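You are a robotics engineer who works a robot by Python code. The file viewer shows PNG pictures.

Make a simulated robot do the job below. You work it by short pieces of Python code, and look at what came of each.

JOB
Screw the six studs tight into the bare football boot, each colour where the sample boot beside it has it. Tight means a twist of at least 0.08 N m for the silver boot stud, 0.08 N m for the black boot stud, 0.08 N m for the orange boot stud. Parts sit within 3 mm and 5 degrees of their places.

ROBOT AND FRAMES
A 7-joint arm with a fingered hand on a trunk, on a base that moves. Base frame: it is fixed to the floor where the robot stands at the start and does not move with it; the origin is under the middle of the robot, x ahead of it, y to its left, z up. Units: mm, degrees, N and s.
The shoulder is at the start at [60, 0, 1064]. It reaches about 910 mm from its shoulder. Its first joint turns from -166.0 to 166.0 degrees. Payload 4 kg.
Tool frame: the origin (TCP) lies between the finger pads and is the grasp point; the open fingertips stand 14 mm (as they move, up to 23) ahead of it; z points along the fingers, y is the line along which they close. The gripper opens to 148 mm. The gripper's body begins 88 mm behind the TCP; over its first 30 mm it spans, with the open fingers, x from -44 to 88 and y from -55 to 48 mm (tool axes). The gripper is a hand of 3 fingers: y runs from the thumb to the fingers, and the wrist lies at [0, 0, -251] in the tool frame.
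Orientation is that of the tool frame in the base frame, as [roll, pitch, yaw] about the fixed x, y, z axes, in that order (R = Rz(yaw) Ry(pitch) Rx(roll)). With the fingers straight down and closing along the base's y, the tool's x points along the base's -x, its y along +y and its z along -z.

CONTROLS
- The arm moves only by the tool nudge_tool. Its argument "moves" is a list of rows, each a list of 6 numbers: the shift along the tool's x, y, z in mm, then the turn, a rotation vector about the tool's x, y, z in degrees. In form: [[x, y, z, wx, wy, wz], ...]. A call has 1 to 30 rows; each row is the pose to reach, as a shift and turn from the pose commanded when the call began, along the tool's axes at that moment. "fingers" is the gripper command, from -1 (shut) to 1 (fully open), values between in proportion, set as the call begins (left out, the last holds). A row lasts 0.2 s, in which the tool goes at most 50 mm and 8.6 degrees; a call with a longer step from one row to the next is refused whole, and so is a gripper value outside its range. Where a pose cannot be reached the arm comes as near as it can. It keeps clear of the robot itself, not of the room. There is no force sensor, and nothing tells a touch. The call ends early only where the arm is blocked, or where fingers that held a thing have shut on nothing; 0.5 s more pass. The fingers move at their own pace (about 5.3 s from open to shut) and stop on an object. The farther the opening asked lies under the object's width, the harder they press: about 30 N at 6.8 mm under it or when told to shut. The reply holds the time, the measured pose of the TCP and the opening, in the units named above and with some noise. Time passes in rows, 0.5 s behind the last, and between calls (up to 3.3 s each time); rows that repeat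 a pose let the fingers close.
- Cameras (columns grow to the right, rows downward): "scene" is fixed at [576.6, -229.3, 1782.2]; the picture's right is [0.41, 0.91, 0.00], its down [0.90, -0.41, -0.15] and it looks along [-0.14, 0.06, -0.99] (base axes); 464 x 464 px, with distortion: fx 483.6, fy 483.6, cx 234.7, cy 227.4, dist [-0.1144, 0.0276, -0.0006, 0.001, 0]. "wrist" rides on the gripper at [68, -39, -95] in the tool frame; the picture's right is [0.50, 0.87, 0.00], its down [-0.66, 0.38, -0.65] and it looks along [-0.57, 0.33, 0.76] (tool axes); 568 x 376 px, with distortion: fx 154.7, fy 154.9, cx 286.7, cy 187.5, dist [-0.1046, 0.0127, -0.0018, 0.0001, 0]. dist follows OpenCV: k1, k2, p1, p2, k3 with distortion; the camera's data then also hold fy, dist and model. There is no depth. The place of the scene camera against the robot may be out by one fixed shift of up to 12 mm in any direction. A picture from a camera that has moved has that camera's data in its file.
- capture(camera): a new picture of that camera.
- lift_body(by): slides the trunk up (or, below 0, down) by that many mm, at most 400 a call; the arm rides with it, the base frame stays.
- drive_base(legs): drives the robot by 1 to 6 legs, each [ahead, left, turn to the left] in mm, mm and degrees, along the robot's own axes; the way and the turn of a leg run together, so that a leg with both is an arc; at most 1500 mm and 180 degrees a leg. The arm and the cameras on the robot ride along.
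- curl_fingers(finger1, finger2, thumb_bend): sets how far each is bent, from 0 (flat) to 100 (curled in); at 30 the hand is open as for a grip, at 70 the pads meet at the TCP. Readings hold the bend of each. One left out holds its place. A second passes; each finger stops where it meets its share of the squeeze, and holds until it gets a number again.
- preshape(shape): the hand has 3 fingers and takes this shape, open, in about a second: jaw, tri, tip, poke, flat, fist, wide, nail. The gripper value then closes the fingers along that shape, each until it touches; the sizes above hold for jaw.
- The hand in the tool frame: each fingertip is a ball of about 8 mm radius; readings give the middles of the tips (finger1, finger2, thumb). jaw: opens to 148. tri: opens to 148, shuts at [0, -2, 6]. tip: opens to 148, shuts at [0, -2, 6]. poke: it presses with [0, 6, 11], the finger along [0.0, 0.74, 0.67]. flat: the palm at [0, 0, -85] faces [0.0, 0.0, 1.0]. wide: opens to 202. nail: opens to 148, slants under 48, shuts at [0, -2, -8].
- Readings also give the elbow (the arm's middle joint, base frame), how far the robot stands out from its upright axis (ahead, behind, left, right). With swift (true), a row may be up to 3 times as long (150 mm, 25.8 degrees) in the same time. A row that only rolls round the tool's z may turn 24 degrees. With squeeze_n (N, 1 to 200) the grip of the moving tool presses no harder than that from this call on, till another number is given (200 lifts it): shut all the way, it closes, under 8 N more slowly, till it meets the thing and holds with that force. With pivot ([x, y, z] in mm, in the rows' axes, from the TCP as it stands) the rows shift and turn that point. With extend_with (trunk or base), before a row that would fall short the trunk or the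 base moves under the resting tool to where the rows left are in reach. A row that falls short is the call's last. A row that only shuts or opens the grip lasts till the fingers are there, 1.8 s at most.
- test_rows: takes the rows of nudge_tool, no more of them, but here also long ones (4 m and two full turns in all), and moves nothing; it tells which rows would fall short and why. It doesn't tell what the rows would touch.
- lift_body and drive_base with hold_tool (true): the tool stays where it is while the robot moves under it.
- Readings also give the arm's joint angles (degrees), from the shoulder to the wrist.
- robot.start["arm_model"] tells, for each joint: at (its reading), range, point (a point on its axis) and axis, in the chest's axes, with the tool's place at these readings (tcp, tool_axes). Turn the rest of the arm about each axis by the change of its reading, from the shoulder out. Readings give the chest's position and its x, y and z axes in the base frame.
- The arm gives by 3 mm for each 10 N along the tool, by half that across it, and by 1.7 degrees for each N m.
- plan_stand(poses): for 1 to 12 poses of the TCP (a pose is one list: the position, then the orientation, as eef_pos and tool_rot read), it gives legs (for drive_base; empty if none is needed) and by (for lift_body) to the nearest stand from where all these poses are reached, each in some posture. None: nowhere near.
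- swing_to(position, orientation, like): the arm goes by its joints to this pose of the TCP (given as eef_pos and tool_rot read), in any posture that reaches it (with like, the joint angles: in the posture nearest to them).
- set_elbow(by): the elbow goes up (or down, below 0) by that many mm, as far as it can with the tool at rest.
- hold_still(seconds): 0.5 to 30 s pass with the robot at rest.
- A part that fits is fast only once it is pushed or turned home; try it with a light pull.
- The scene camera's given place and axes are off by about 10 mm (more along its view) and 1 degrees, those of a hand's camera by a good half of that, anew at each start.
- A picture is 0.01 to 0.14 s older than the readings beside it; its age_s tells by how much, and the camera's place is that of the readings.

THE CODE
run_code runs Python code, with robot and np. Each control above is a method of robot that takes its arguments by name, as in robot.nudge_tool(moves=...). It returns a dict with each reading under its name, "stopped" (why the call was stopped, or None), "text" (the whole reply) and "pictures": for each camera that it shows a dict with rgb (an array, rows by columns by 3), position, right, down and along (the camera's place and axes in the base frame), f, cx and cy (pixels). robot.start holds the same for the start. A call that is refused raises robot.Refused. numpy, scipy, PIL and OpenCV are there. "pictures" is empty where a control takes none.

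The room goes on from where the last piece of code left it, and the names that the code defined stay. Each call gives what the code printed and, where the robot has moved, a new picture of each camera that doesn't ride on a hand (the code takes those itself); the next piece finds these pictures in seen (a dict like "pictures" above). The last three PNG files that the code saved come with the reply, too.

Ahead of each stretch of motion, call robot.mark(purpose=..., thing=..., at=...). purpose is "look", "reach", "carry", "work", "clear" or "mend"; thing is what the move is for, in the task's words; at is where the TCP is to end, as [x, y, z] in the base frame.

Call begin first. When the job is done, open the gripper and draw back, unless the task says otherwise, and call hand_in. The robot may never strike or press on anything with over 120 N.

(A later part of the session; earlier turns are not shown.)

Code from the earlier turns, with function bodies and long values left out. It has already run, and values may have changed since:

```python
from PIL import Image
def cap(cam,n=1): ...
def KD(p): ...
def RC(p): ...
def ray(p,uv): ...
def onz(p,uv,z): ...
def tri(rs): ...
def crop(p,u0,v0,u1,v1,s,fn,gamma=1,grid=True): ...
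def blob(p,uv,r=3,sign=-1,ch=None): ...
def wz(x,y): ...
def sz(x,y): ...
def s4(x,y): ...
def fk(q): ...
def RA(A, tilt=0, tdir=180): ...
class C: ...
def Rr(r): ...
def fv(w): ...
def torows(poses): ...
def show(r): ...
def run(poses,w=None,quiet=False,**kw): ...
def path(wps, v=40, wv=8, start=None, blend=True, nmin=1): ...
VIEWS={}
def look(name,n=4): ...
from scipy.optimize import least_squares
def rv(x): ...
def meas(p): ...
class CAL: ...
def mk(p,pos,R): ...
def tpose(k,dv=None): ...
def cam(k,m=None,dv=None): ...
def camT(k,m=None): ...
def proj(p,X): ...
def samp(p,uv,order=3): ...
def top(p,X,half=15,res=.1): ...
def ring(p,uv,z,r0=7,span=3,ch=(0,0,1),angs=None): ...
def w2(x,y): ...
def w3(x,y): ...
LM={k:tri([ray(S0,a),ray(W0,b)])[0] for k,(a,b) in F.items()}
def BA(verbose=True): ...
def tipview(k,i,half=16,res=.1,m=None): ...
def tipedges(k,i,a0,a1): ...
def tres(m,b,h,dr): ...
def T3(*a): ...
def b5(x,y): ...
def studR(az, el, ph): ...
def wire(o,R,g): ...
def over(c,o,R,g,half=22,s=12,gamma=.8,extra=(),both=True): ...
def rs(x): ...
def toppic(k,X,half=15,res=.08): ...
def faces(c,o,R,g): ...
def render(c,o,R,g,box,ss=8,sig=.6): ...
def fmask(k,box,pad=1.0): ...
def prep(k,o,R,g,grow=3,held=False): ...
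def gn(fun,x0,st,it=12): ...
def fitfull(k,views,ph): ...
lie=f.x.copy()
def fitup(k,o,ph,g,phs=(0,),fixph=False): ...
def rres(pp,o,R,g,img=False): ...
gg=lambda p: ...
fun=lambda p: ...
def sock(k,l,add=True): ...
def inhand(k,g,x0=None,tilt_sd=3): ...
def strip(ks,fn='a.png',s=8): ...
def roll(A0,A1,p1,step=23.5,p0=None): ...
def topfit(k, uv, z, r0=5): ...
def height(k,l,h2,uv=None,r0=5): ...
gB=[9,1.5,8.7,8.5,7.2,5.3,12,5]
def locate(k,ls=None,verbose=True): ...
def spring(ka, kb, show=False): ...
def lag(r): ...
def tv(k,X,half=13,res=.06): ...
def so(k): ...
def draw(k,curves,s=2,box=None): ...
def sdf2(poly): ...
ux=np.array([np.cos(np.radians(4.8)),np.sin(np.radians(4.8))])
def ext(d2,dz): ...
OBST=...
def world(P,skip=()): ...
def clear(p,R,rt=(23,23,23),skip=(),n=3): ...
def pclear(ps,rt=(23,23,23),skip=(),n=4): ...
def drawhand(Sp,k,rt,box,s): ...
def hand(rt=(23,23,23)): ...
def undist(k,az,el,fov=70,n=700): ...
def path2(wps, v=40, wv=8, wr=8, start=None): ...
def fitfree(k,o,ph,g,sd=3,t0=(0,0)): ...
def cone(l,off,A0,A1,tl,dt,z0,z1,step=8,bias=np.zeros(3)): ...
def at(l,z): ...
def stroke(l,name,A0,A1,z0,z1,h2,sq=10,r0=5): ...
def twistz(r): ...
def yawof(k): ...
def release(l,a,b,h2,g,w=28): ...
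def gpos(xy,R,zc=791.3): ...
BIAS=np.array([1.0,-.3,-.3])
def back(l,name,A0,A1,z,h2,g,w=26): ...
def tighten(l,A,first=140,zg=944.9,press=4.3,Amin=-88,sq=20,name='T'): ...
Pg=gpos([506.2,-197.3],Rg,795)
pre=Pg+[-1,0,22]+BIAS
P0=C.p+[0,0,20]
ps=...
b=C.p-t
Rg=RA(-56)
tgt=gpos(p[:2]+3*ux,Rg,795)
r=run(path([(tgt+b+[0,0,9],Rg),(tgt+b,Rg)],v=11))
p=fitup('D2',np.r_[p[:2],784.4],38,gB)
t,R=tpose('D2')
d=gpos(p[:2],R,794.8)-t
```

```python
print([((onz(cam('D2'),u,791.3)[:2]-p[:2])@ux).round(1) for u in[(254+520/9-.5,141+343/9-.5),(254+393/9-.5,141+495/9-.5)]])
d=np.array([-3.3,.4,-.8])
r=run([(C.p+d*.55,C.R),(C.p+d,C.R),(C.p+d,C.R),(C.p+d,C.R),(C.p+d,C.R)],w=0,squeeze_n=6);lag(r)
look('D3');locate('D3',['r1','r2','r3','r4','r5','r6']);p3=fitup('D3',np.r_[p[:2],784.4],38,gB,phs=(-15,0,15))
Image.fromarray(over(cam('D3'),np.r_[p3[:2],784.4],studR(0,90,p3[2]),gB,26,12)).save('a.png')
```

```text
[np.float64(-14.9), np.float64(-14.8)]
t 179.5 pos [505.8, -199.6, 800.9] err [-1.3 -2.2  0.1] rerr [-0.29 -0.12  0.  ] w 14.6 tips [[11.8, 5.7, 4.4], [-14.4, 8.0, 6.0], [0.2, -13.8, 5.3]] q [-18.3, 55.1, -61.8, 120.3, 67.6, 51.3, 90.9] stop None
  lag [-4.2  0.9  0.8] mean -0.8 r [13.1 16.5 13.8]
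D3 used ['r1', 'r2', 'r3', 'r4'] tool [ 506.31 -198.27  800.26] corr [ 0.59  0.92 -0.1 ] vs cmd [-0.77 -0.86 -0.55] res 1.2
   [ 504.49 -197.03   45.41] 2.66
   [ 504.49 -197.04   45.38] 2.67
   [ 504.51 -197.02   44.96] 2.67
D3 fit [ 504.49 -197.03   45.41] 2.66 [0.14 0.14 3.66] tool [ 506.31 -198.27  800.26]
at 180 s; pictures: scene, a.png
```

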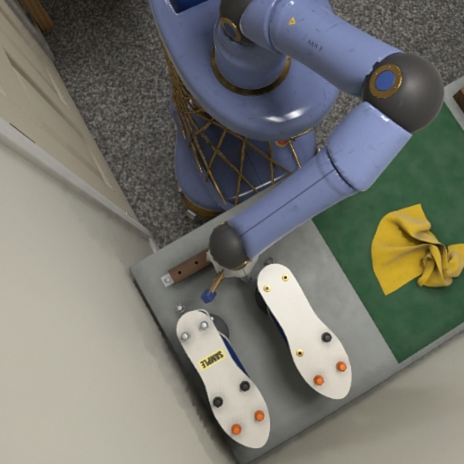

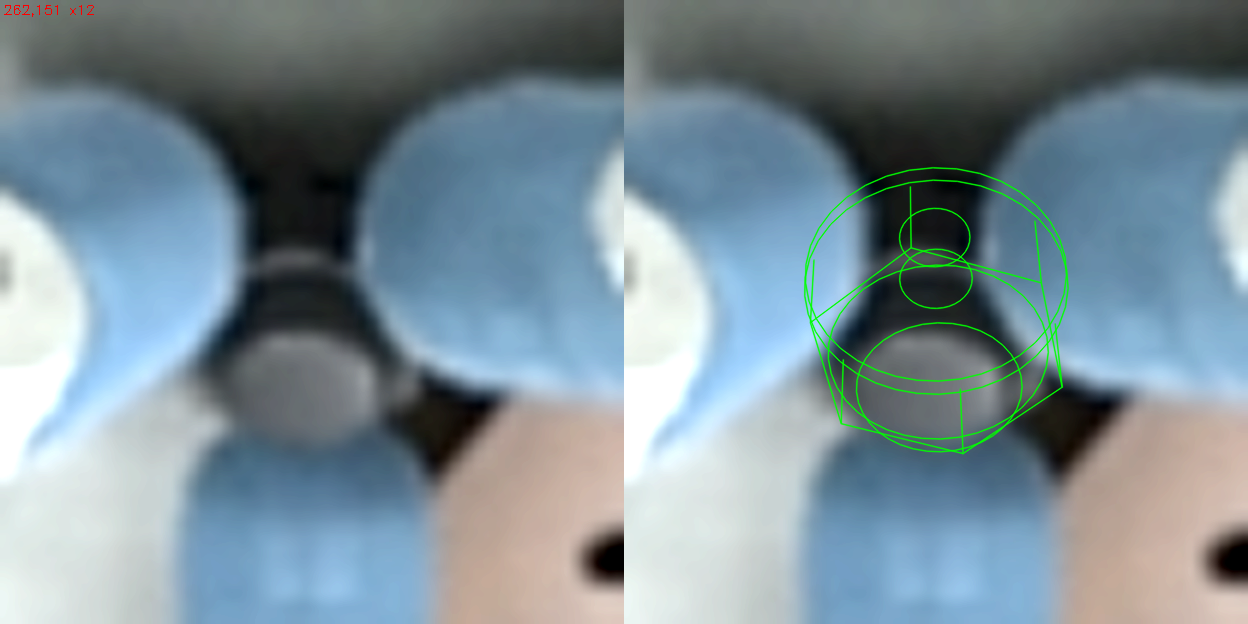

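```python
p3=fitup('D3',np.r_[p[:2],784.4],4,gB)
off=np.array([-.5,.5,20]);Ph=LM['hB1']+[0,0,27]-RA(268)@off+BIAS
robot.mark(purpose='carry',thing='black boot stud',at=(Ph-[0,0,28]).round().tolist())
P0=C.p+[-2,0,22]
ps=[(C.p+[0,0,6],C.R),(P0,C.R)]+path2([([492,-200,870],-56,0,0),([492,-200,945],-50,0,0),([520,-195,985],0,0,0),(Ph+[-12,0,8],240,0,0),(Ph,268,0,0)],start=(P0,-56,0,0),wr=21)
print(len(ps),pclear(ps,(15,)*3,skip=('table','b1')))
r=run(ps,w=0,squeeze_n=7,swift=True);OBST.pop('b1')
FREE=['hS1','hS2','hB1']
look('D4');t,R=locate('D4');sock('D4','hB1',False);print('to go',LM['hB1']-(t+R@off))
o=t+R@off+[0,0,4.7];o2_,R2_=fitfree('D4',o,88,gB,sd=5);print(o-[0,0,4.7],o2_-R2_[:,2]*4.7)
Image.fromarray(np.vstack([over(cam('D4'),o,studR(0,90,88),gB,20,14),over(cam('D4'),o2_,R2_,gB,20,14)])).save('a.png')
strip(['D3','D4','C4'],'b.png')
```

```text
D3 fit [ 504.5  -197.03  -15.14] 2.66 [0.14 0.14 3.78] tool [ 506.31 -198.27  800.26]
22 [(3.6, 'rack', 0), (4.1, 'boot', 0), (17.4, 'sample', 0), (30.2, 'samphS2', 1)]
t 184.4 pos [715.1, -171.9, 975.3] err [-1.2 -0.8 -1.2] rerr [-0.36 -0.01  0.2 ] w 15.4 tips [[11.8, 5.7, 4.4], [-13.5, 7.7, 4.7], [0.2, -13.8, 5.3]] q [13.9, 42.3, -6.4, 65.2, 4.2, 72.6, -168.0] stop None
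D4 used ['hS1', 'hS2', 'hB1'] tool [ 715.23 -171.3   976.29] corr [-0.42  0.43  0.38] vs cmd [-1.04 -0.16 -0.19] res 0.5
hB1 pred [286.33 154.62] bore [286.25 154.58] 2.76 0.08 ring [286.04 154.72] 6.26 0.06
to go [ 2.37021314e-02  5.54694403e-01 -2.65061284e+01]
D4 [ 716.74 -170.62  961.     -2.61   -7.06  101.7 ] 4.59
[ 715.07974025 -170.70774164  956.28715925] [ 717.31436851 -170.83017391  956.34052745]
at 184 s; pictures: scene, a.png, b.png
```

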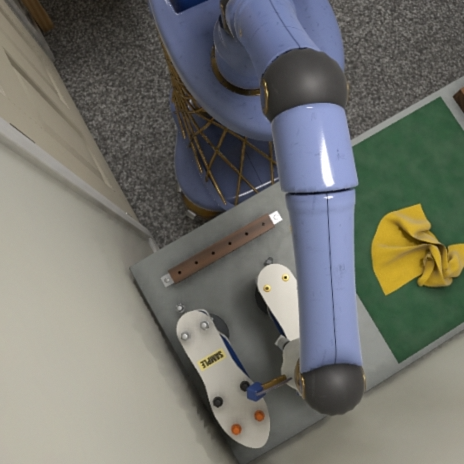

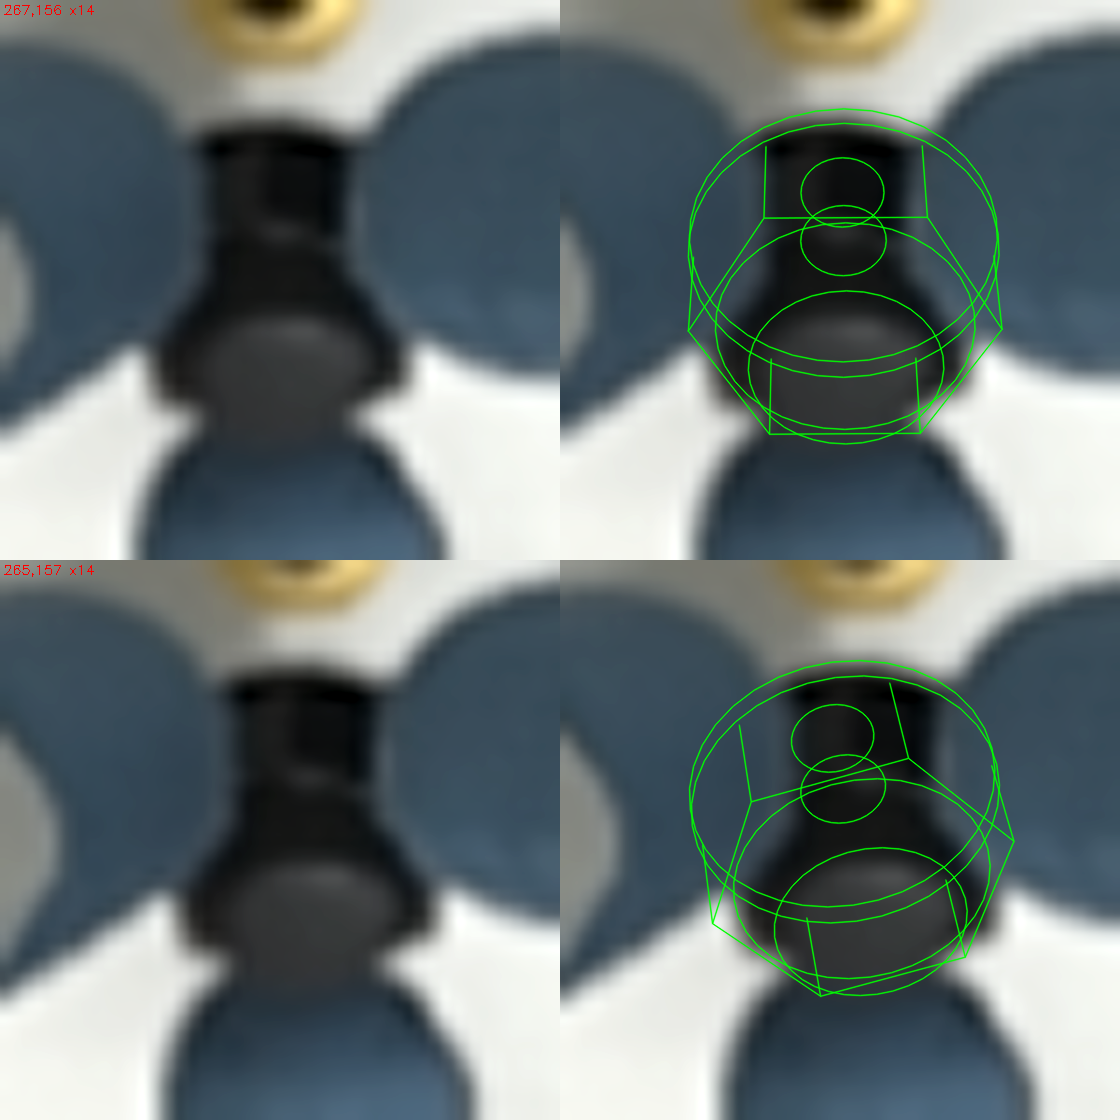

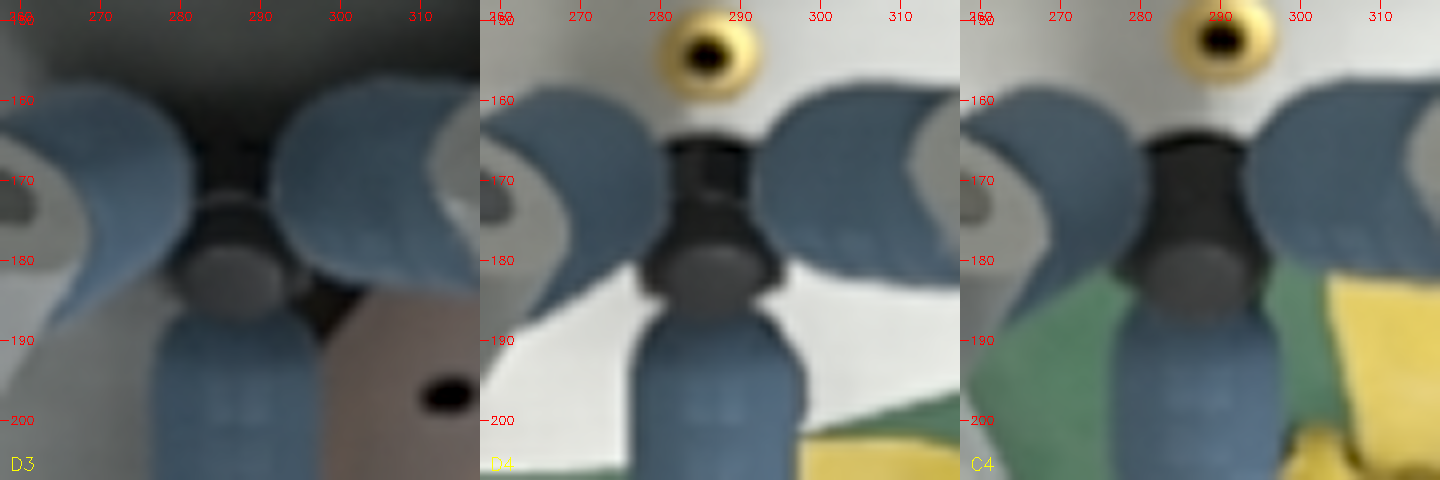

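```python
ims=[]
for ph,dz in[(120,0),(124,.7)]:
    o2_,R2_=fitfree('D4',o+[.3,.6,dz],ph,gB,sd=4);print(o2_-R2_[:,2]*4.7);ims.append(over(cam('D4'),o2_,R2_,gB,20,14))
Image.fromarray(np.vstack(ims)).save('a.png')
```

```text
D4 [ 7.1552e+02 -1.7061e+02  9.6091e+02 -3.6500e+00  4.6000e-01  1.2417e+02] 4.68
[ 715.48353845 -170.91039936  956.2213966 ]
D4 [ 715.21 -171.01  961.45   -4.19    2.6   127.19] 4.85
[ 714.99541649 -171.35090386  956.76996899]
at 184 s; pictures: a.png
```

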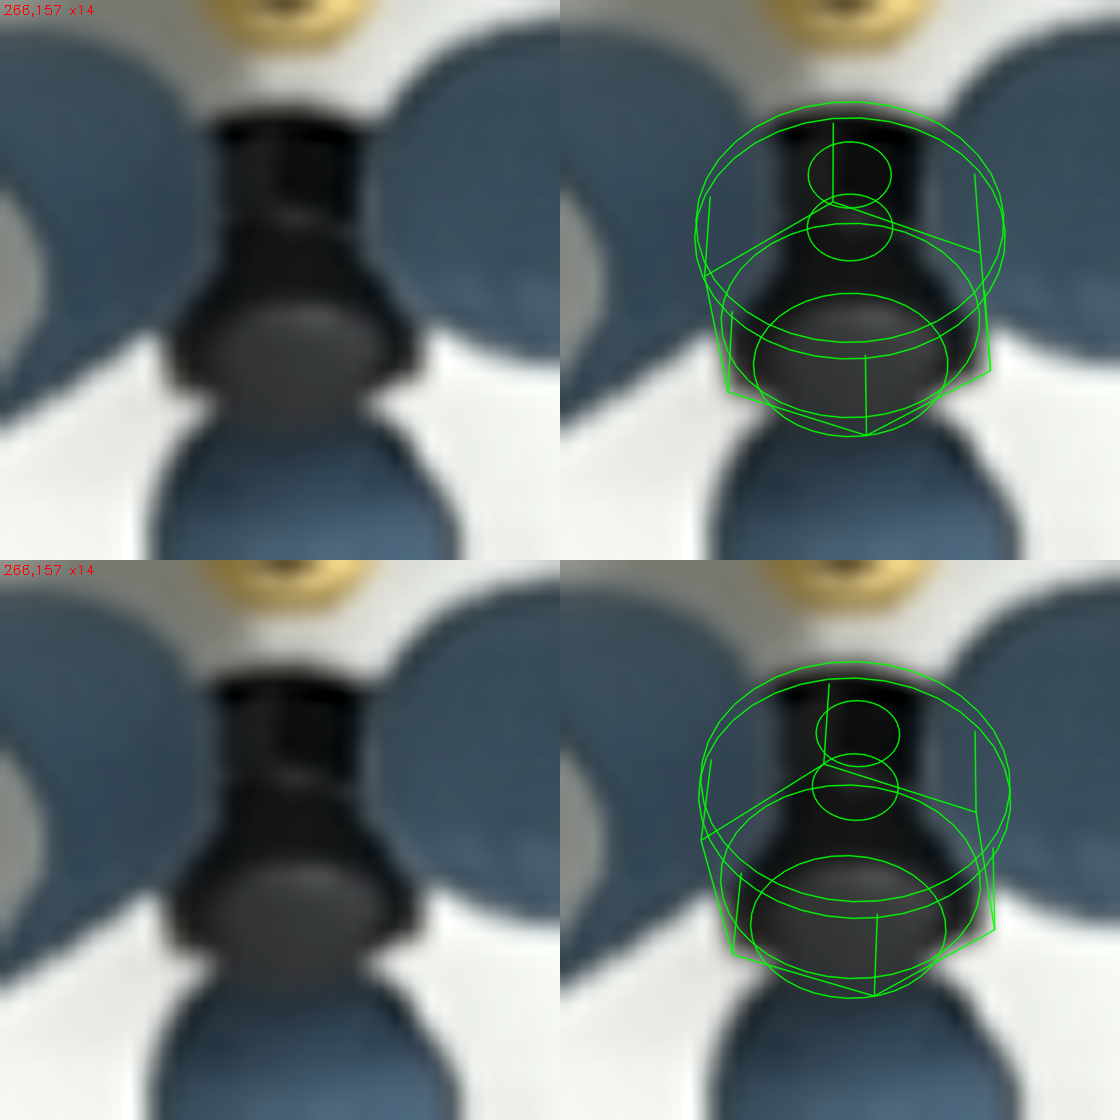

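```python
t,R=tpose('D4');off=R.T@(np.array([715.4,-171.0,956.5])-t);print(off);FREE=['hS1','hS2']
d=LM['hB1']+[0,0,1.8]-(t+R@off)
r=run(path([(C.p+d,C.R)],v=14))
look('D5');t,R=locate('D5');d=LM['hB1']-(t+R@off);print('to go',d)
assert np.hypot(*d[:2])<2
r=run([(C.p+d*[.7,.7,1]+[0,0,.3],C.R),(C.p+d*[.7,.7,1]+[0,0,-2.6],C.R)])
look('D6');t,R=locate('D6');print('to go',LM['hB1']-(t+R@off));height('D6','hB1',14.5,r0=5.1)
strip(['D5','D6','C6'],'b.png')
```

```text
[-0.41966217  0.07311102 19.78882692]
t 185.2 pos [714.5, -171.3, 950.3] err [-1.5 -1.  -1.3] rerr [-0.22  0.02  0.1 ] w 15.4 tips [[11.8, 5.7, 4.4], [-13.5, 7.7, 4.7], [0.2, -13.8, 5.3]] q [13.9, 43.4, -6.0, 67.8, 4.1, 68.9, -167.9] stop None
D5 used ['hS1', 'hS2'] tool [ 714.76 -170.57  950.99] corr [0.11 0.56 0.17] vs cmd [-1.21 -0.28 -0.57] res 0.6
to go [ 0.19494482  0.12164346 -1.41810604]
t 185.8 pos [715.5, -171.5, 947.9] err [-0.6 -1.3  0.4] rerr [-0.28 -0.06  0.1 ] w 15.3 tips [[11.8, 5.7, 4.4], [-12.8, 7.3, 4.5], [0.2, -13.8, 5.3]] q [14.0, 43.7, -5.9, 67.8, 4.1, 68.6, -167.9] stop None
D6 used ['hS1', 'hS2'] tool [ 715.75 -171.4   948.36] corr [0.03 0.51 0.23] vs cmd [-0.35 -1.19  0.82] res 0.7
to go [-0.83033477  0.9318128   1.21186297]
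D6 top px [287.38 183.6 ] r 5.5 top over sole 16.56 side miss 0.18
at 186 s; pictures: scene, b.png
```

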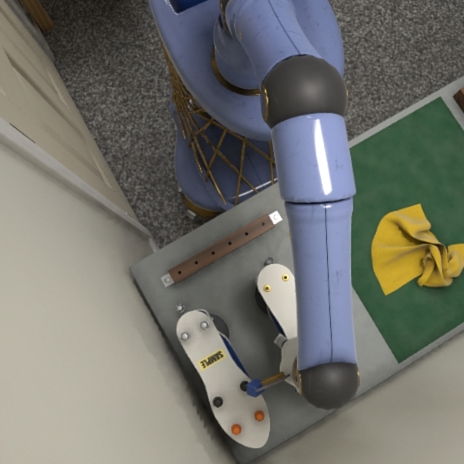

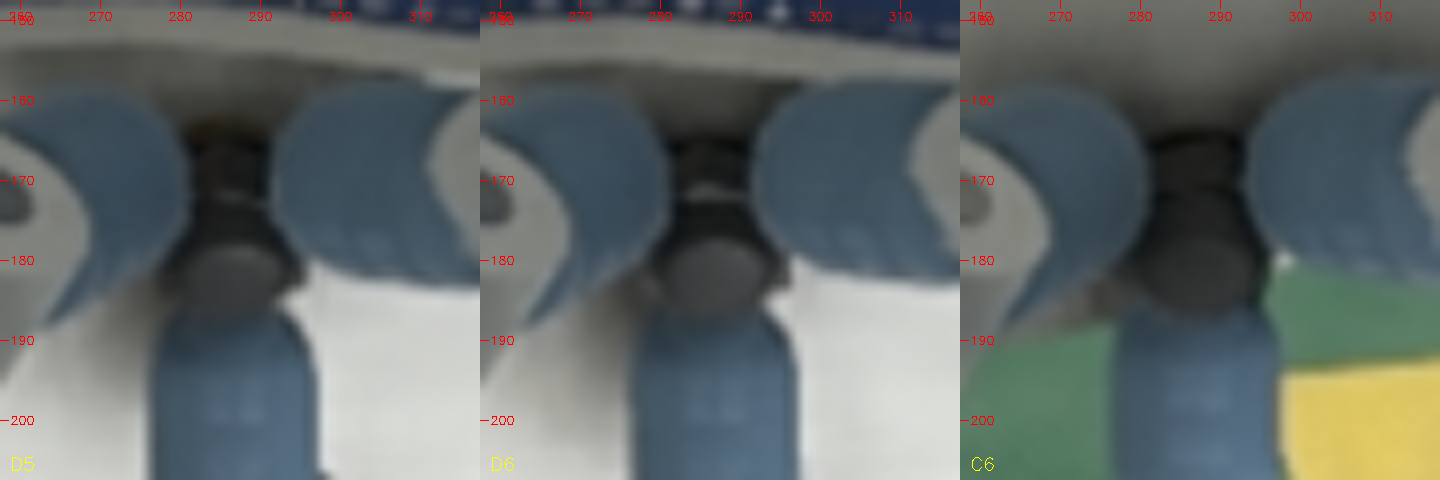

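```python
BIAS=np.array([.8,0,0.])
robot.mark(purpose='work',thing='black boot stud',at=[715,-170,946])
r=run(roll(268,-66,at('hB1',946.2)));lag(r)
look('D7');t7,R=locate('D7');height('D7','hB1',13.5,r0=5.1)
r=run([(C.p+[0,0,2.8],C.R)]);look('D8');t8,R=locate('D8');height('D8','hB1',13.5,r0=5.1)
strip(['D6','D7','D8'],'b.png')
```

```text
t 189.3 pos [716.0, -172.0, 945.8] err [ 0.1 -1.8 -0.4] rerr [-0.08  0.21 -0.2 ] w 16.7 tips [[10.9, 6.4, 5.9], [-13.6, 5.9, 4.7], [0.3, -15.3, 5.2]] q [-14.1, 61.2, -68.3, 67.7, 54.9, 83.3, 140.3] stop None
  lag [0.4 6.5 1.1] mean 2.7 r [12.6 14.8 15.3]
D7 used [] tool [ 715.67 -171.88  946.28] corr [0. 0. 0.] vs cmd [-0.23 -1.73  0.08] res 0
D7 top px [285.8  183.53] r 5.02 top over sole 13.69 side miss 0.49
t 190.0 pos [714.2, -170.6, 947.3] err [-1.7 -0.4 -1.7] rerr [-0.2   0.02 -0.2 ] w 15.4 tips [[11.5, 5.4, 5.5], [-14.5, 7.4, 5.4], [0.3, -15.3, 5.2]] q [-14.3, 60.9, -68.4, 67.9, 54.7, 83.2, 140.3] stop None
D8 used [] tool [ 714.78 -170.51  947.3 ] corr [0. 0. 0.] vs cmd [-1.13 -0.36 -1.7 ] res 0
D8 top px [286.14 182.39] r 4.93 top over sole 15.34 side miss 0.02
at 190 s; pictures: scene, b.png
```

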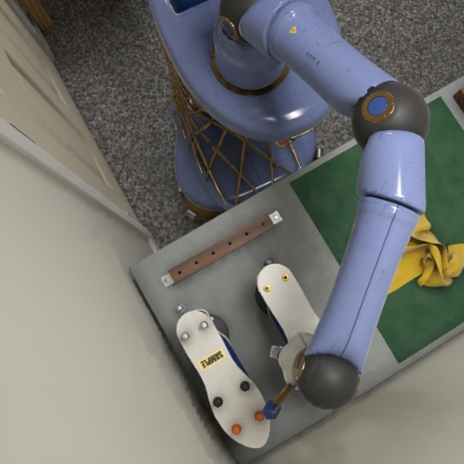

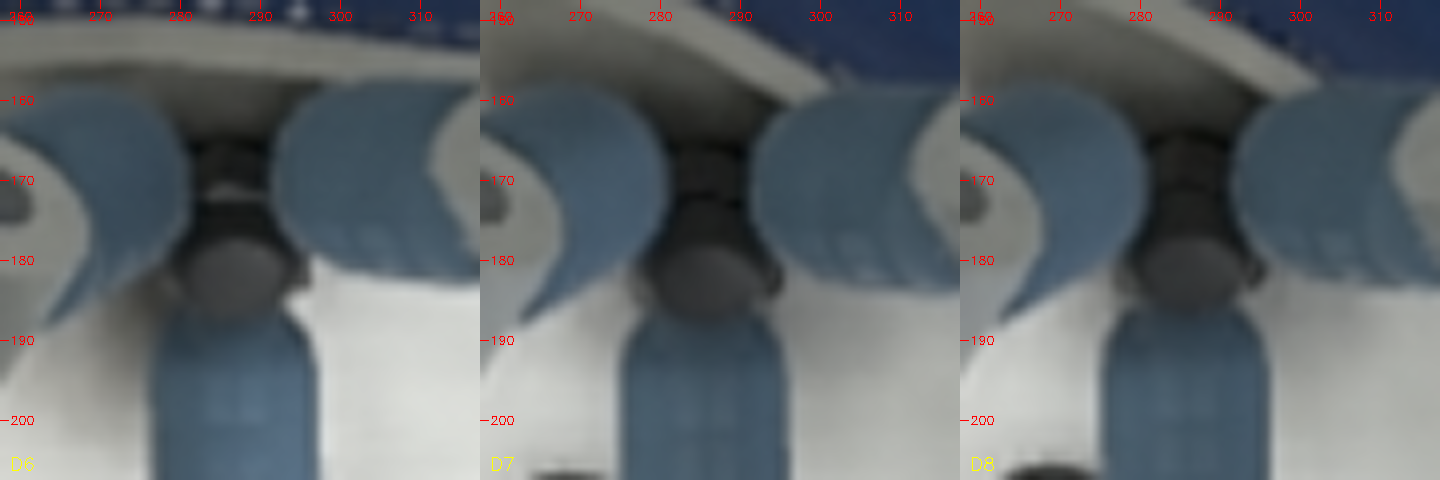

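```python
back('hB1','D9',-66,268,946.6,13.5,gB)
h,lg=stroke('hB1','D10',268,-56,946.6,945.6,12.5,r0=5.1);assert lg>-8
back('hB1','D11',-56,244,946.2,12.5,gB)
h,lg=stroke('hB1','D12',244,-56,945.6,945.2,11.5,r0=5.1)
back('hB1','D13',-56,246,946.0,11.5,gB)
p=fitup('D13',LM['hB1']+[0,0,.4],4,gB,phs=(-15,0,15))
strip(['D9','D10','D11','D12','D13'],'b.png')
```

```text
t 194.5 pos [715.5, -171.7, 946.0] err [-0.4 -1.5 -0.6] rerr [-0.34  0.21  0.2 ] w 26.7 tips [[17.0, 10.0, 5.7], [-17.9, 9.8, 6.0], [-0.3, -21.2, 6.9]] q [14.2, 43.8, -5.4, 67.8, 3.5, 68.6, -167.6] stop None
D9 used ['hS1', 'hS2'] tool [ 715.73 -171.28  946.59] corr [0.2  0.84 0.34] vs cmd [-0.18 -1.13 -0.01] res 1.0
D9 top px [287.12 184.25] r 5.44 top over sole 15.7 side miss 0.36
t 199.4 pos [715.2, -171.1, 944.5] err [-0.7 -0.9 -1.1] rerr [-0.1  -0.01  0.  ] w 13.7 tips [[12.5, 6.9, 4.4], [-12.3, 7.2, 4.7], [-0.4, -14.3, 6.1]] q [-13.8, 60.1, -66.4, 68.1, 53.2, 82.1, 130.7] stop None
  lag [-1.1 -0.3 -1.6] mean -1.0 r [14.3 14.3 14.3]
D10 used [] tool [ 715.24 -170.75  944.77] corr [0. 0. 0.] vs cmd [-0.66 -0.6  -0.83] res 0
D10 top px [286.7  183.33] r 5.32 top over sole 13.46 side miss 0.21
t 203.6 pos [716.5, -172.1, 946.8] err [ 0.6 -1.9  0.6] rerr [-0.28  0.05  0.3 ] w 25.4 tips [[18.6, 10.8, 6.2], [-17.9, 10.2, 6.4], [0.1, -19.8, 5.7]] q [10.6, 44.1, -11.8, 67.9, 8.5, 68.7, -146.6] stop None
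D11 used ['hS1', 'hS2'] tool [ 715.8  -170.91  946.63] corr [-0.61  0.56  0.79] vs cmd [-0.1  -0.75  0.43] res 0.7
D11 top px [287.14 183.58] r 6.23 top over sole 15.84 side miss 0.65
t 208.2 pos [714.7, -171.4, 944.2] err [-1.2 -1.2 -1. ] rerr [-0.19 -0.11 -0.2 ] w 14.7 tips [[12.0, 5.5, 5.7], [-13.2, 6.8, 4.3], [0.2, -14.1, 5.0]] q [-14.1, 60.7, -67.4, 68.3, 54.2, 82.3, 130.4] stop None
  lag [-5.4  2.7  0.8] mean -0.6 r [13.2 14.8 14.1]
D12 used [] tool [ 715.14 -171.79  944.44] corr [0. 0. 0.] vs cmd [-0.77 -1.64 -0.76] res 0
D12 top px [286.96 183.63] r 5.28 top over sole 12.51 side miss 1.08
t 212.5 pos [715.8, -170.3, 945.6] err [-0.1 -0.1 -0.4] rerr [-0.22 -0.04  0.4 ] w 25.5 tips [[18.4, 10.2, 5.9], [-17.9, 10.8, 5.8], [0.1, -21.3, 5.9]] q [11.7, 44.0, -9.9, 68.2, 7.1, 68.4, -147.8] stop None
D13 used ['hS1', 'hS2'] tool [ 715.53 -170.58  946.12] corr [-0.1   0.42  0.17] vs cmd [-0.38 -0.43  0.12] res 0.7
D13 top px [287.27 183.  ] r 5.9 top over sole 14.84 side miss 0.15
   [ 715.92 -169.93   10.67] 10.09
   [ 715.9  -169.95   10.27] 10.11
   [ 715.96 -169.89   10.57] 9.98
D13 fit [ 715.96 -169.89   10.57] 9.98 [0.07 0.11 1.51] tool [ 715.53 -170.58  946.12]
at 213 s; pictures: scene, b.png
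```

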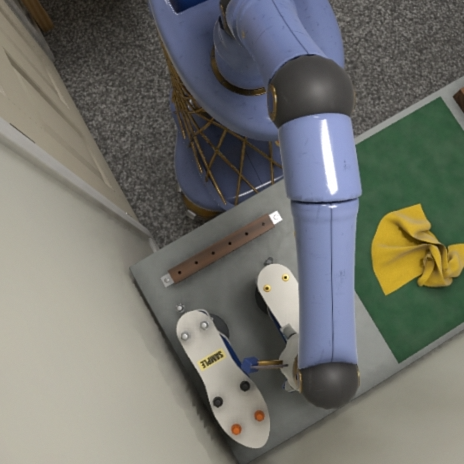

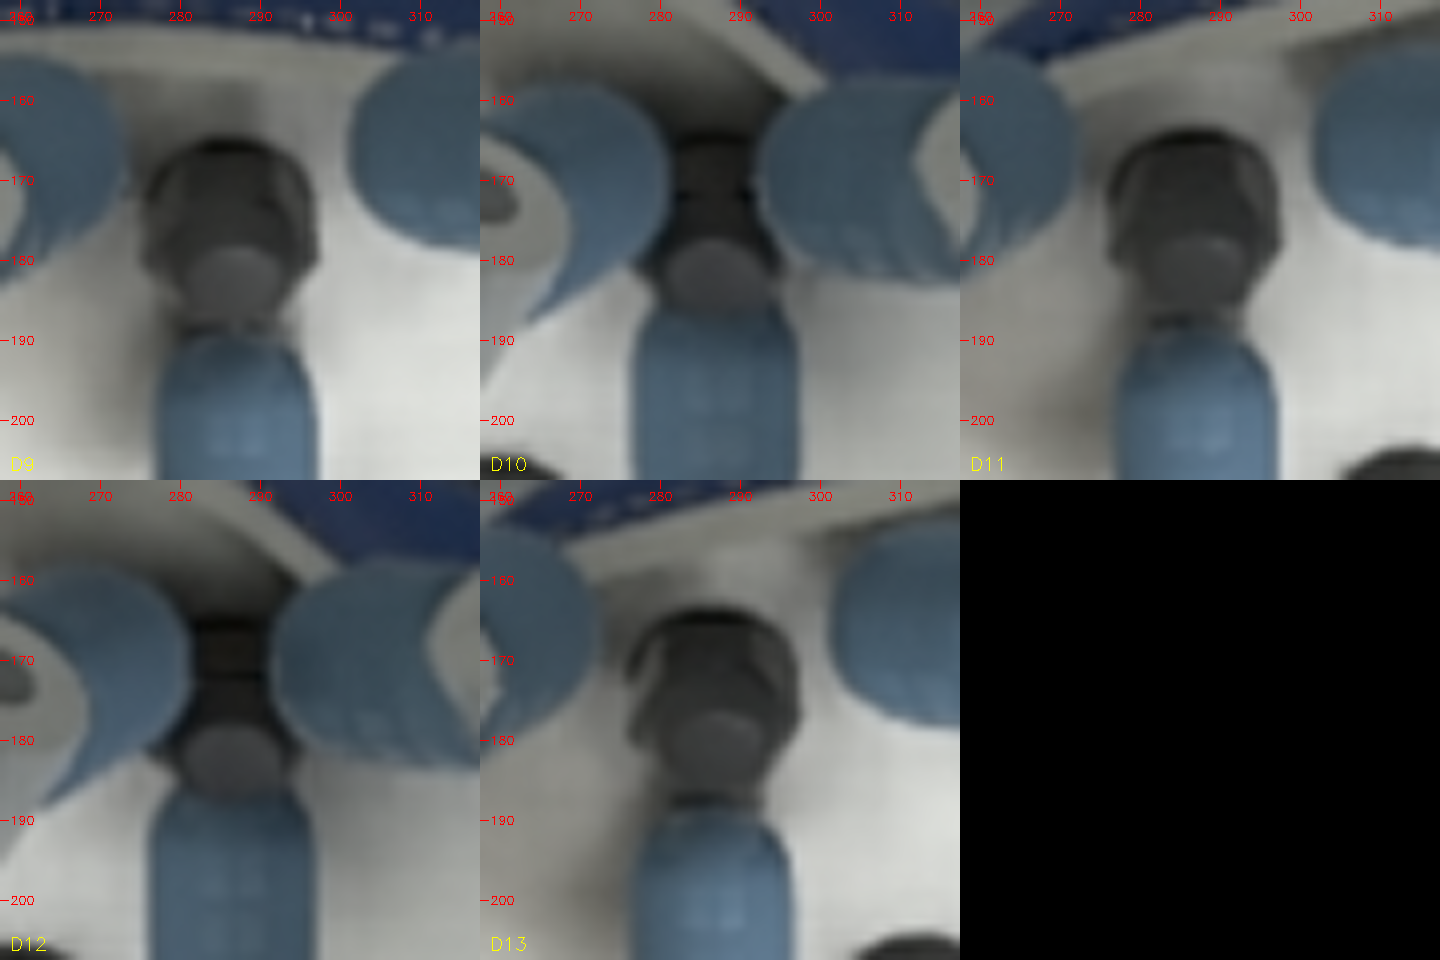

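```python
def tighten(l,A,first=100,zg=945.3,press=3.8,Amin=-88,sq=23,name='T'):
    P=at(l,zg);run([(P,C.R)]*3,w=0,squeeze_n=sq,quiet=True)
    P=at(l,zg-press);r=run([(P,RA(A-6))]+roll(A-6,A-first,P,p0=P,step=21));A-=first;lg=lag(r);n=0
    while lg>-19 and A>Amin+10 and n<2:
        dA=min(46 if lg>-4 else 32 if lg>-11 else 20,A-Amin);n+=lg<-11
        r=run(roll(A,A-dA,C.p,step=16));A-=dA;lg=lag(r)
        if r['eef_pos'][2]>zg+3.5: print('rode up');break
    look(name,8);print('A',A);return A
A=tighten('hB1',246,name='D14')
strip(['D13','D14'],'b.png',s=10)
```

```text
t 215.8 pos [714.8, -169.8, 943.6] err [-1.1  0.4  2.1] rerr [-0.36  0.05  0.4 ] w 12.8 tips [[12.3, 5.8, 5.8], [-10.8, 8.3, 4.6], [-0.3, -13.1, 5.1]] q [-0.1, 47.2, -31.9, 68.2, 23.9, 70.9, -57.3] stop None
  lag [-4.8 -7.5 -1.3] mean -4.5 r [13.6 13.6 13.1]
t 216.7 pos [714.8, -170.2, 943.6] err [-1.1 -0.   2.1] rerr [-0.29  0.13  0.4 ] w 12.9 tips [[12.6, 5.7, 4.8], [-10.1, 9.1, 5.0], [-0.3, -13.1, 5.1]] q [-2.7, 48.6, -37.3, 68.0, 28.2, 72.1, -27.8] stop None
  lag [ -5.7 -12.   -1.3] mean -6.3 r [13.8 13.6 13.1]
t 217.6 pos [714.2, -169.1, 943.1] err [-1.7  1.1  1.6] rerr [0.12 0.16 0.4 ] w 12.7 tips [[15.2, 2.0, 4.6], [-7.0, 10.8, 4.9], [0.2, -11.3, 5.0]] q [-5.7, 50.9, -44.3, 68.0, 34.3, 74.1, 0.9] stop None
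  lag [-22.5 -27.1   1. ] mean -16.2 r [15.3 12.9 11.3]
t 218.5 pos [715.3, -168.6, 944.4] err [-0.6  1.6  2.9] rerr [-0.02  0.22  0.7 ] w 13.1 tips [[12.6, 1.2, 4.0], [-7.2, 11.3, 4.5], [0.2, -11.3, 5.0]] q [-7.1, 52.1, -47.4, 67.8, 36.9, 75.1, 19.5] stop None
  lag [-24.6 -27.5   1. ] mean -17.0 r [12.7 13.4 11.3]
t 219.4 pos [716.5, -167.9, 943.4] err [0.6 2.3 1.9] rerr [ 0.06 -0.29  0.9 ] w 12.6 tips [[11.3, -0.3, 3.7], [-5.2, 15.4, 4.3], [0.1, -11.3, 4.3]] q [-9.5, 53.7, -52.5, 68.4, 41.5, 76.0, 36.9] stop None
  lag [-31.5 -41.3   0.5] mean -24.1 r [11.3 16.3 11.3]
A 42
at 219 s; pictures: scene, b.png
```

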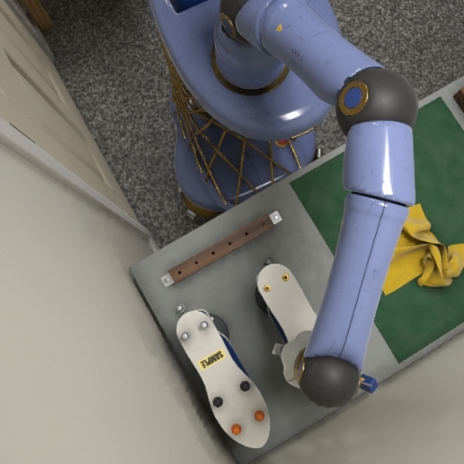

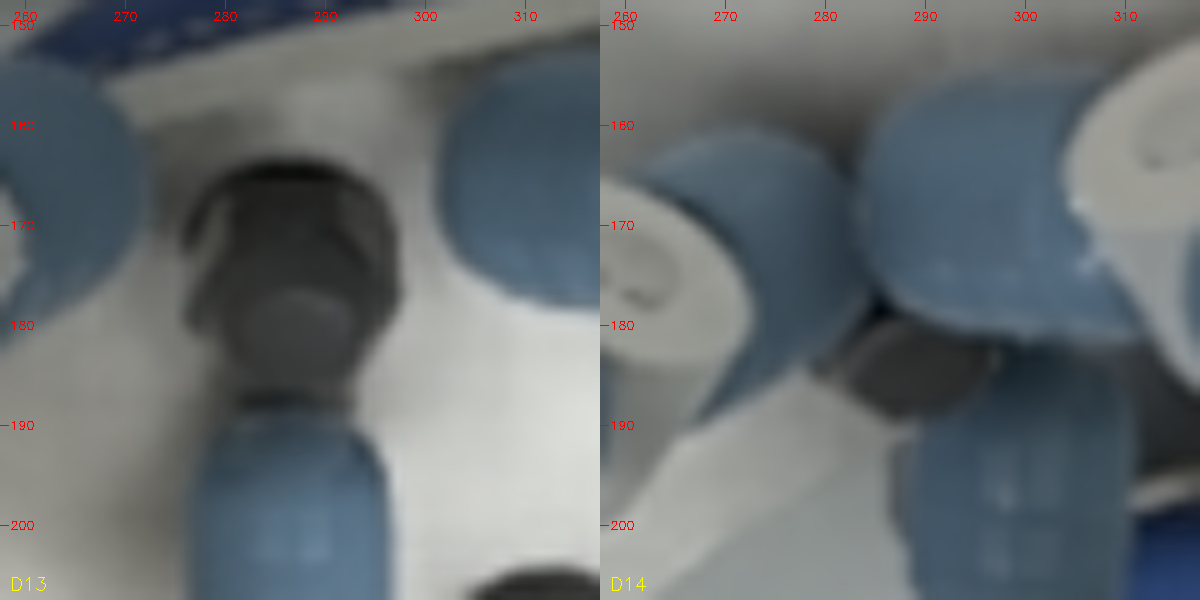

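```python
def release(l,a,b,b2,h2,g,w=28,z=946):
    robot.mark(purpose='clear',thing={'O':'orange','B':'black','S':'silver'}[l[1]]+' boot stud',at=np.r_[LM[l][:2],z+20].round().tolist())
    P=C.p.copy();P[2]=z
    r=run([(P,C.R)]*5,w=w);lag(r);look(b,8);spring(a,b);print('yaw under load',round(yawof(a),2),'free',round(yawof(b),2))
    r=run(path([(P+[0,0,20],C.R)],v=11))
    look(b2,6);locate(b2);p=fitup(b2,LM[l]+[0,0,.3],0,g,phs=(0,20,40))
    OBST[l]=(*LM[l][:2],930,930+h2)
    Image.fromarray(over(cam(b2),np.r_[p[:2],LM[l][2]+.3],studR(0,90,p[2]),g,24,12)).save('a.png')
release('hB1','D14','D15','D16',12.5,gB)
# the fallen stud, from all views so far
gS=[9,1.5,8.7,8.7,7.2,4.6,17.5,4.7]
for v in('B1','B2','C1','C2'): locate(v,['r1','r2','r3','r4','r5','r6'])
Image.fromarray(np.vstack([np.hstack([over(cam(v),lie[:3],studR(*lie[3:6]),gS,20,9) for v in vs]) for vs in[('W5','B1'),('B2','C1'),('C2','W7')]])).save('b.png')
```

```text
t 220.9 pos [714.7, -171.3, 945.2] err [-1.2 -1.1 -0.8] rerr [-0.34  0.13  0.3 ] w 29.4 tips [[18.5, 10.9, 6.0], [-18.7, 12.4, 5.9], [0.3, -23.2, 6.7]] q [-9.4, 53.7, -52.9, 68.2, 41.0, 76.4, 37.7] stop None
  lag [ 0.5 -3.5  0.7] mean -0.8 r [21.5 22.4 23.2]
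spring D14 D15 n 39 rot [-0.511 -0.743  0.505] shift [-1.94  0.23 -0.27] sd 0.375 twist Nm 0.297
yaw under load 0.94 free 0.31
t 221.7 pos [714.3, -171.7, 964.6] err [-1.6 -1.5 -1.4] rerr [-0.41  0.01  0.2 ] w 29.4 tips [[18.5, 10.9, 6.0], [-19.4, 11.2, 6.1], [0.3, -23.2, 6.7]] q [-9.1, 52.6, -53.2, 66.4, 40.1, 78.7, 38.5] stop None
D16 used ['hS1'] tool [ 714.09 -172.49  965.2 ] corr [-0.4   0.04  0.57] vs cmd [-1.81 -2.33 -0.8 ] res 0.8
   [ 715.45 -171.      3.97] 5.63
   [ 715.45 -171.01    3.84] 5.65
   [ 715.46 -171.     39.93] 8.96
D16 fit [ 715.45 -171.      3.97] 5.63 [0.05 0.05 0.89] tool [ 714.09 -172.49  965.2 ]
B1 used ['r5', 'r6'] tool [ 582.49 -228.77  824.76] corr [ 0.17 -1.24  0.93] vs cmd [-0.26 -0.35 -0.02] res 5.0
B2 used [] tool [ 586.15 -225.18  799.55] corr [0. 0. 0.] vs cmd [-1.23  0.34  0.19] res 0
C1 used [] tool [602.33 -72.98 821.91] corr [0. 0. 0.] vs cmd [-0.41 -0.69 -1.86] res 0
C2 used [] tool [601.77 -73.56 799.87] corr [0. 0. 0.] vs cmd [-0.84 -0.14  0.31] res 0
at 222 s; pictures: scene, a.png, b.png
```

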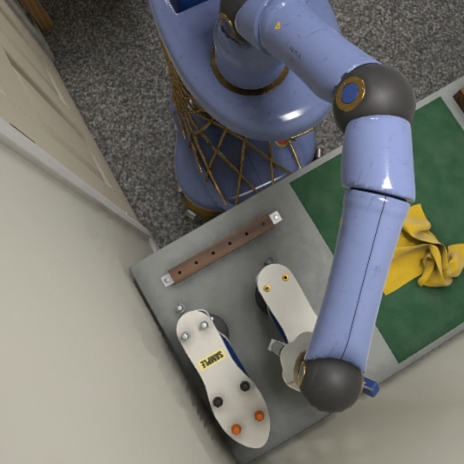

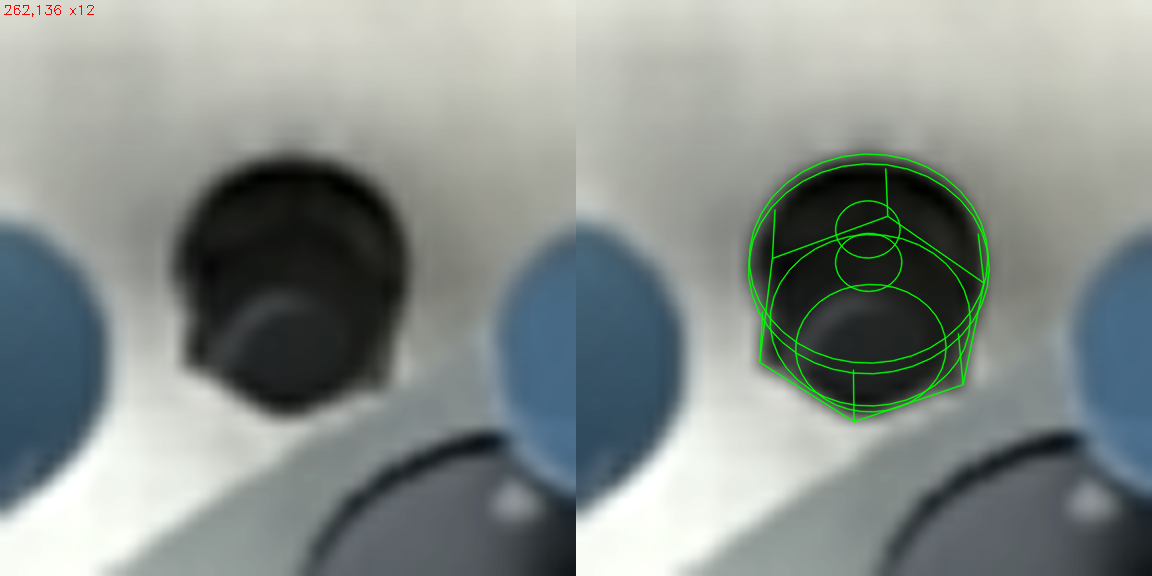

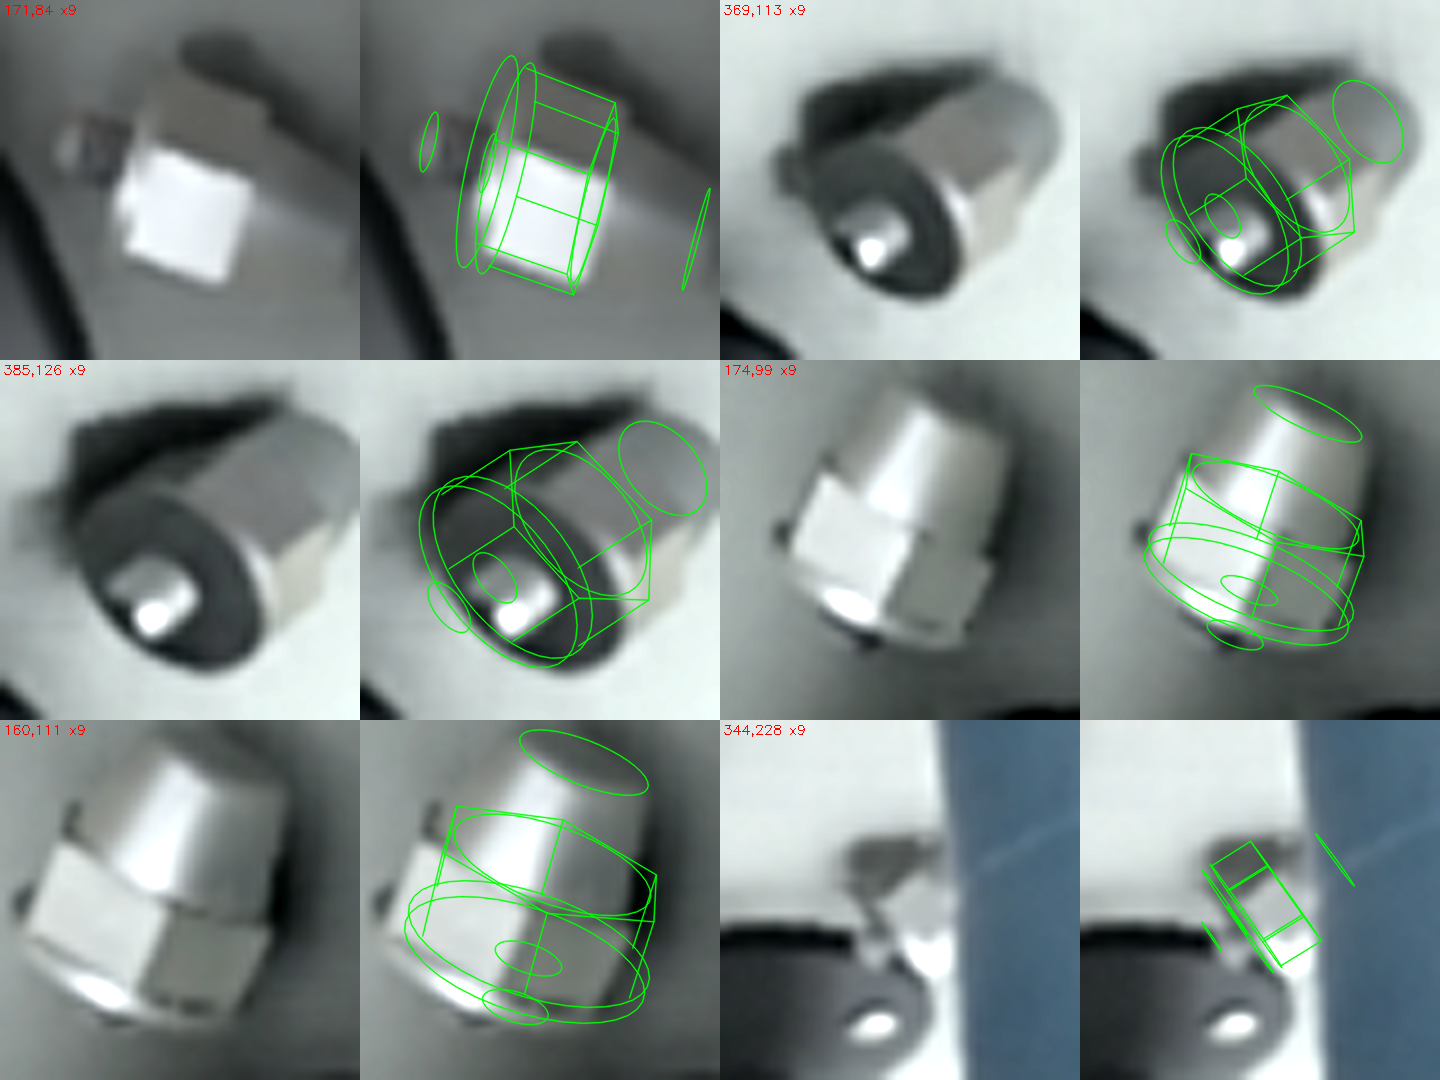

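```python
def px(o,offs,x,y,s=9): return (o[0]+(x-offs[0])/s-.5,o[1]+(y-offs[1])/s-.5)
LO=[('W5',(150,'f'),b5(927,252)),('W5',(150,'t'),b5(1043,295)),('W5',(210,'t'),b5(1012,407)),('W5',(210,'f'),b5(898,368)),('W5',(90,'t'),b5(1060,210))]
for v,o_,of,pl in[('C1',(174,99),(720,360),[((150,'t'),825,473),((210,'t'),915,532),((270,'t'),993,562),((210,'f'),884,606),((150,'f'),790,548)]),
 ('C2',(160,111),(0,720),[((150,'t'),62,843),((210,'t'),170,910),((270,'t'),273,932),((210,'f'),135,990),((150,'f'),22,930)]),
 ('B1',(369,113),(720,0),[((0,'c'),882,222),((0,'e'),860,236)]),('B2',(385,126),(0,360),[((0,'c'),170,582),((0,'e'),140,600)])]:
    LO+=[(v,k,px(o_,of,x,y)) for k,x,y in pl]
vs=['W5','C1','C2','B1','B2']
def rs(x):
    o=x[:3];R=studR(*x[3:6]);out=[]
    for v,(a,k),uv in LO:
        X={'t':[8.66*np.cos(np.radians(a)),8.66*np.sin(np.radians(a)),x[6]],'f':[8.66*np.cos(np.radians(a)),8.66*np.sin(np.radians(a)),1.5],'c':[0,0,0],'e':[0,0,-x[7]]}[k]
        i=vs.index(v);out.append((proj(cam(v),o+R@X+x[8+3*i:11+3*i])[0]-uv)/.4)
    return np.r_[np.concatenate(out),x[8:]/.7,(x[2]-788.5)/.5]
f=least_squares(rs,np.r_[lie[:6],8.7,4.7,np.zeros(15)]);print(f.x.round(1),np.abs(f.fun).max());lie=f.x[:8].copy();gS[3]=lie[6]
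Image.fromarray(np.vstack([np.hstack([over(cam(v),lie[:3]+f.x[8+3*vs.index(v):11+3*vs.index(v)],studR(*lie[3:6]),gS,20,9) for v in v2]) for v2 in[('W5','B1'),('C2','C1')]])).save('b.png')
ax=studR(*lie[3:6])[:,2];pin=lie[:3]+8*ax;print('pinch point',pin);pin[2]=788.8
for tl in(40,45,50,55,58,61):
    R=RA(lie[3]+120,tl,lie[3]);P=pin-R@[0,9.8,6.7];print(tl,P.round(1),clear(P,R,(22,22,20),skip=('lie',),n=5),np.sort((hand((22,22,20))[:,:3]@R.T+P)[:,2]-hand((22,22,20))[:,3]-779.7)[[0,4,10,20]].round(1))
```

```text
[ 5.488e+02 -1.426e+02  7.898e+02  1.258e+02 -2.090e+01 -4.800e+00
  9.000e+00  3.000e+00 -3.000e-01  1.000e-01  3.000e-01  2.000e-01
 -2.000e-01  0.000e+00 -0.000e+00 -8.000e-01  1.100e+00  3.000e-01
  3.000e-01  5.000e-01 -3.000e-01  6.000e-01  6.000e-01] 2.5778434704795927
pinch point [ 544.38471981 -136.55027185  786.94084811]
40 [ 546.3 -139.1  800.2] [(-13.9, 'boot'), (-0.7, 'table'), (1.0, 'bootdisc'), (6.1, 'rack'), (87.1, 'carriage')] [-0.7  1.6  5.1 19.3]
45 [ 545.7 -138.3  800.5] [(-9.2, 'boot'), (-0.7, 'table'), (1.0, 'bootdisc'), (3.7, 'rack'), (70.0, 'carriage')] [-0.7  1.   3.5 16.5]
50 [ 545.1 -137.5  800.6] [(-4.6, 'boot'), (-0.8, 'table'), (0.7, 'rack'), (0.9, 'bootdisc'), (53.5, 'carriage')] [-0.8  0.3  1.9 12.4]
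55 [ 544.5 -136.7  800.7] [(-3.3, 'rack'), (-1.8, 'boot'), (-0.9, 'table'), (0.8, 'bootdisc'), (38.3, 'carriage')] [-0.9 -0.4  0.3  8.3]
58 [ 544.1 -136.2  800.7] [(-5.9, 'rack'), (-0.9, 'table'), (-0.3, 'boot'), (0.7, 'bootdisc'), (30.4, 'carriage')] [-0.9 -0.8 -0.7  5.7]
61 [ 543.7 -135.7  800.6] [(-8.5, 'rack'), (-1.6, 'table'), (0.7, 'bootdisc'), (1.3, 'boot'), (23.9, 'carriage')] [-1.6 -1.4 -1.1  3.1]
at 222 s; pictures: b.png
```

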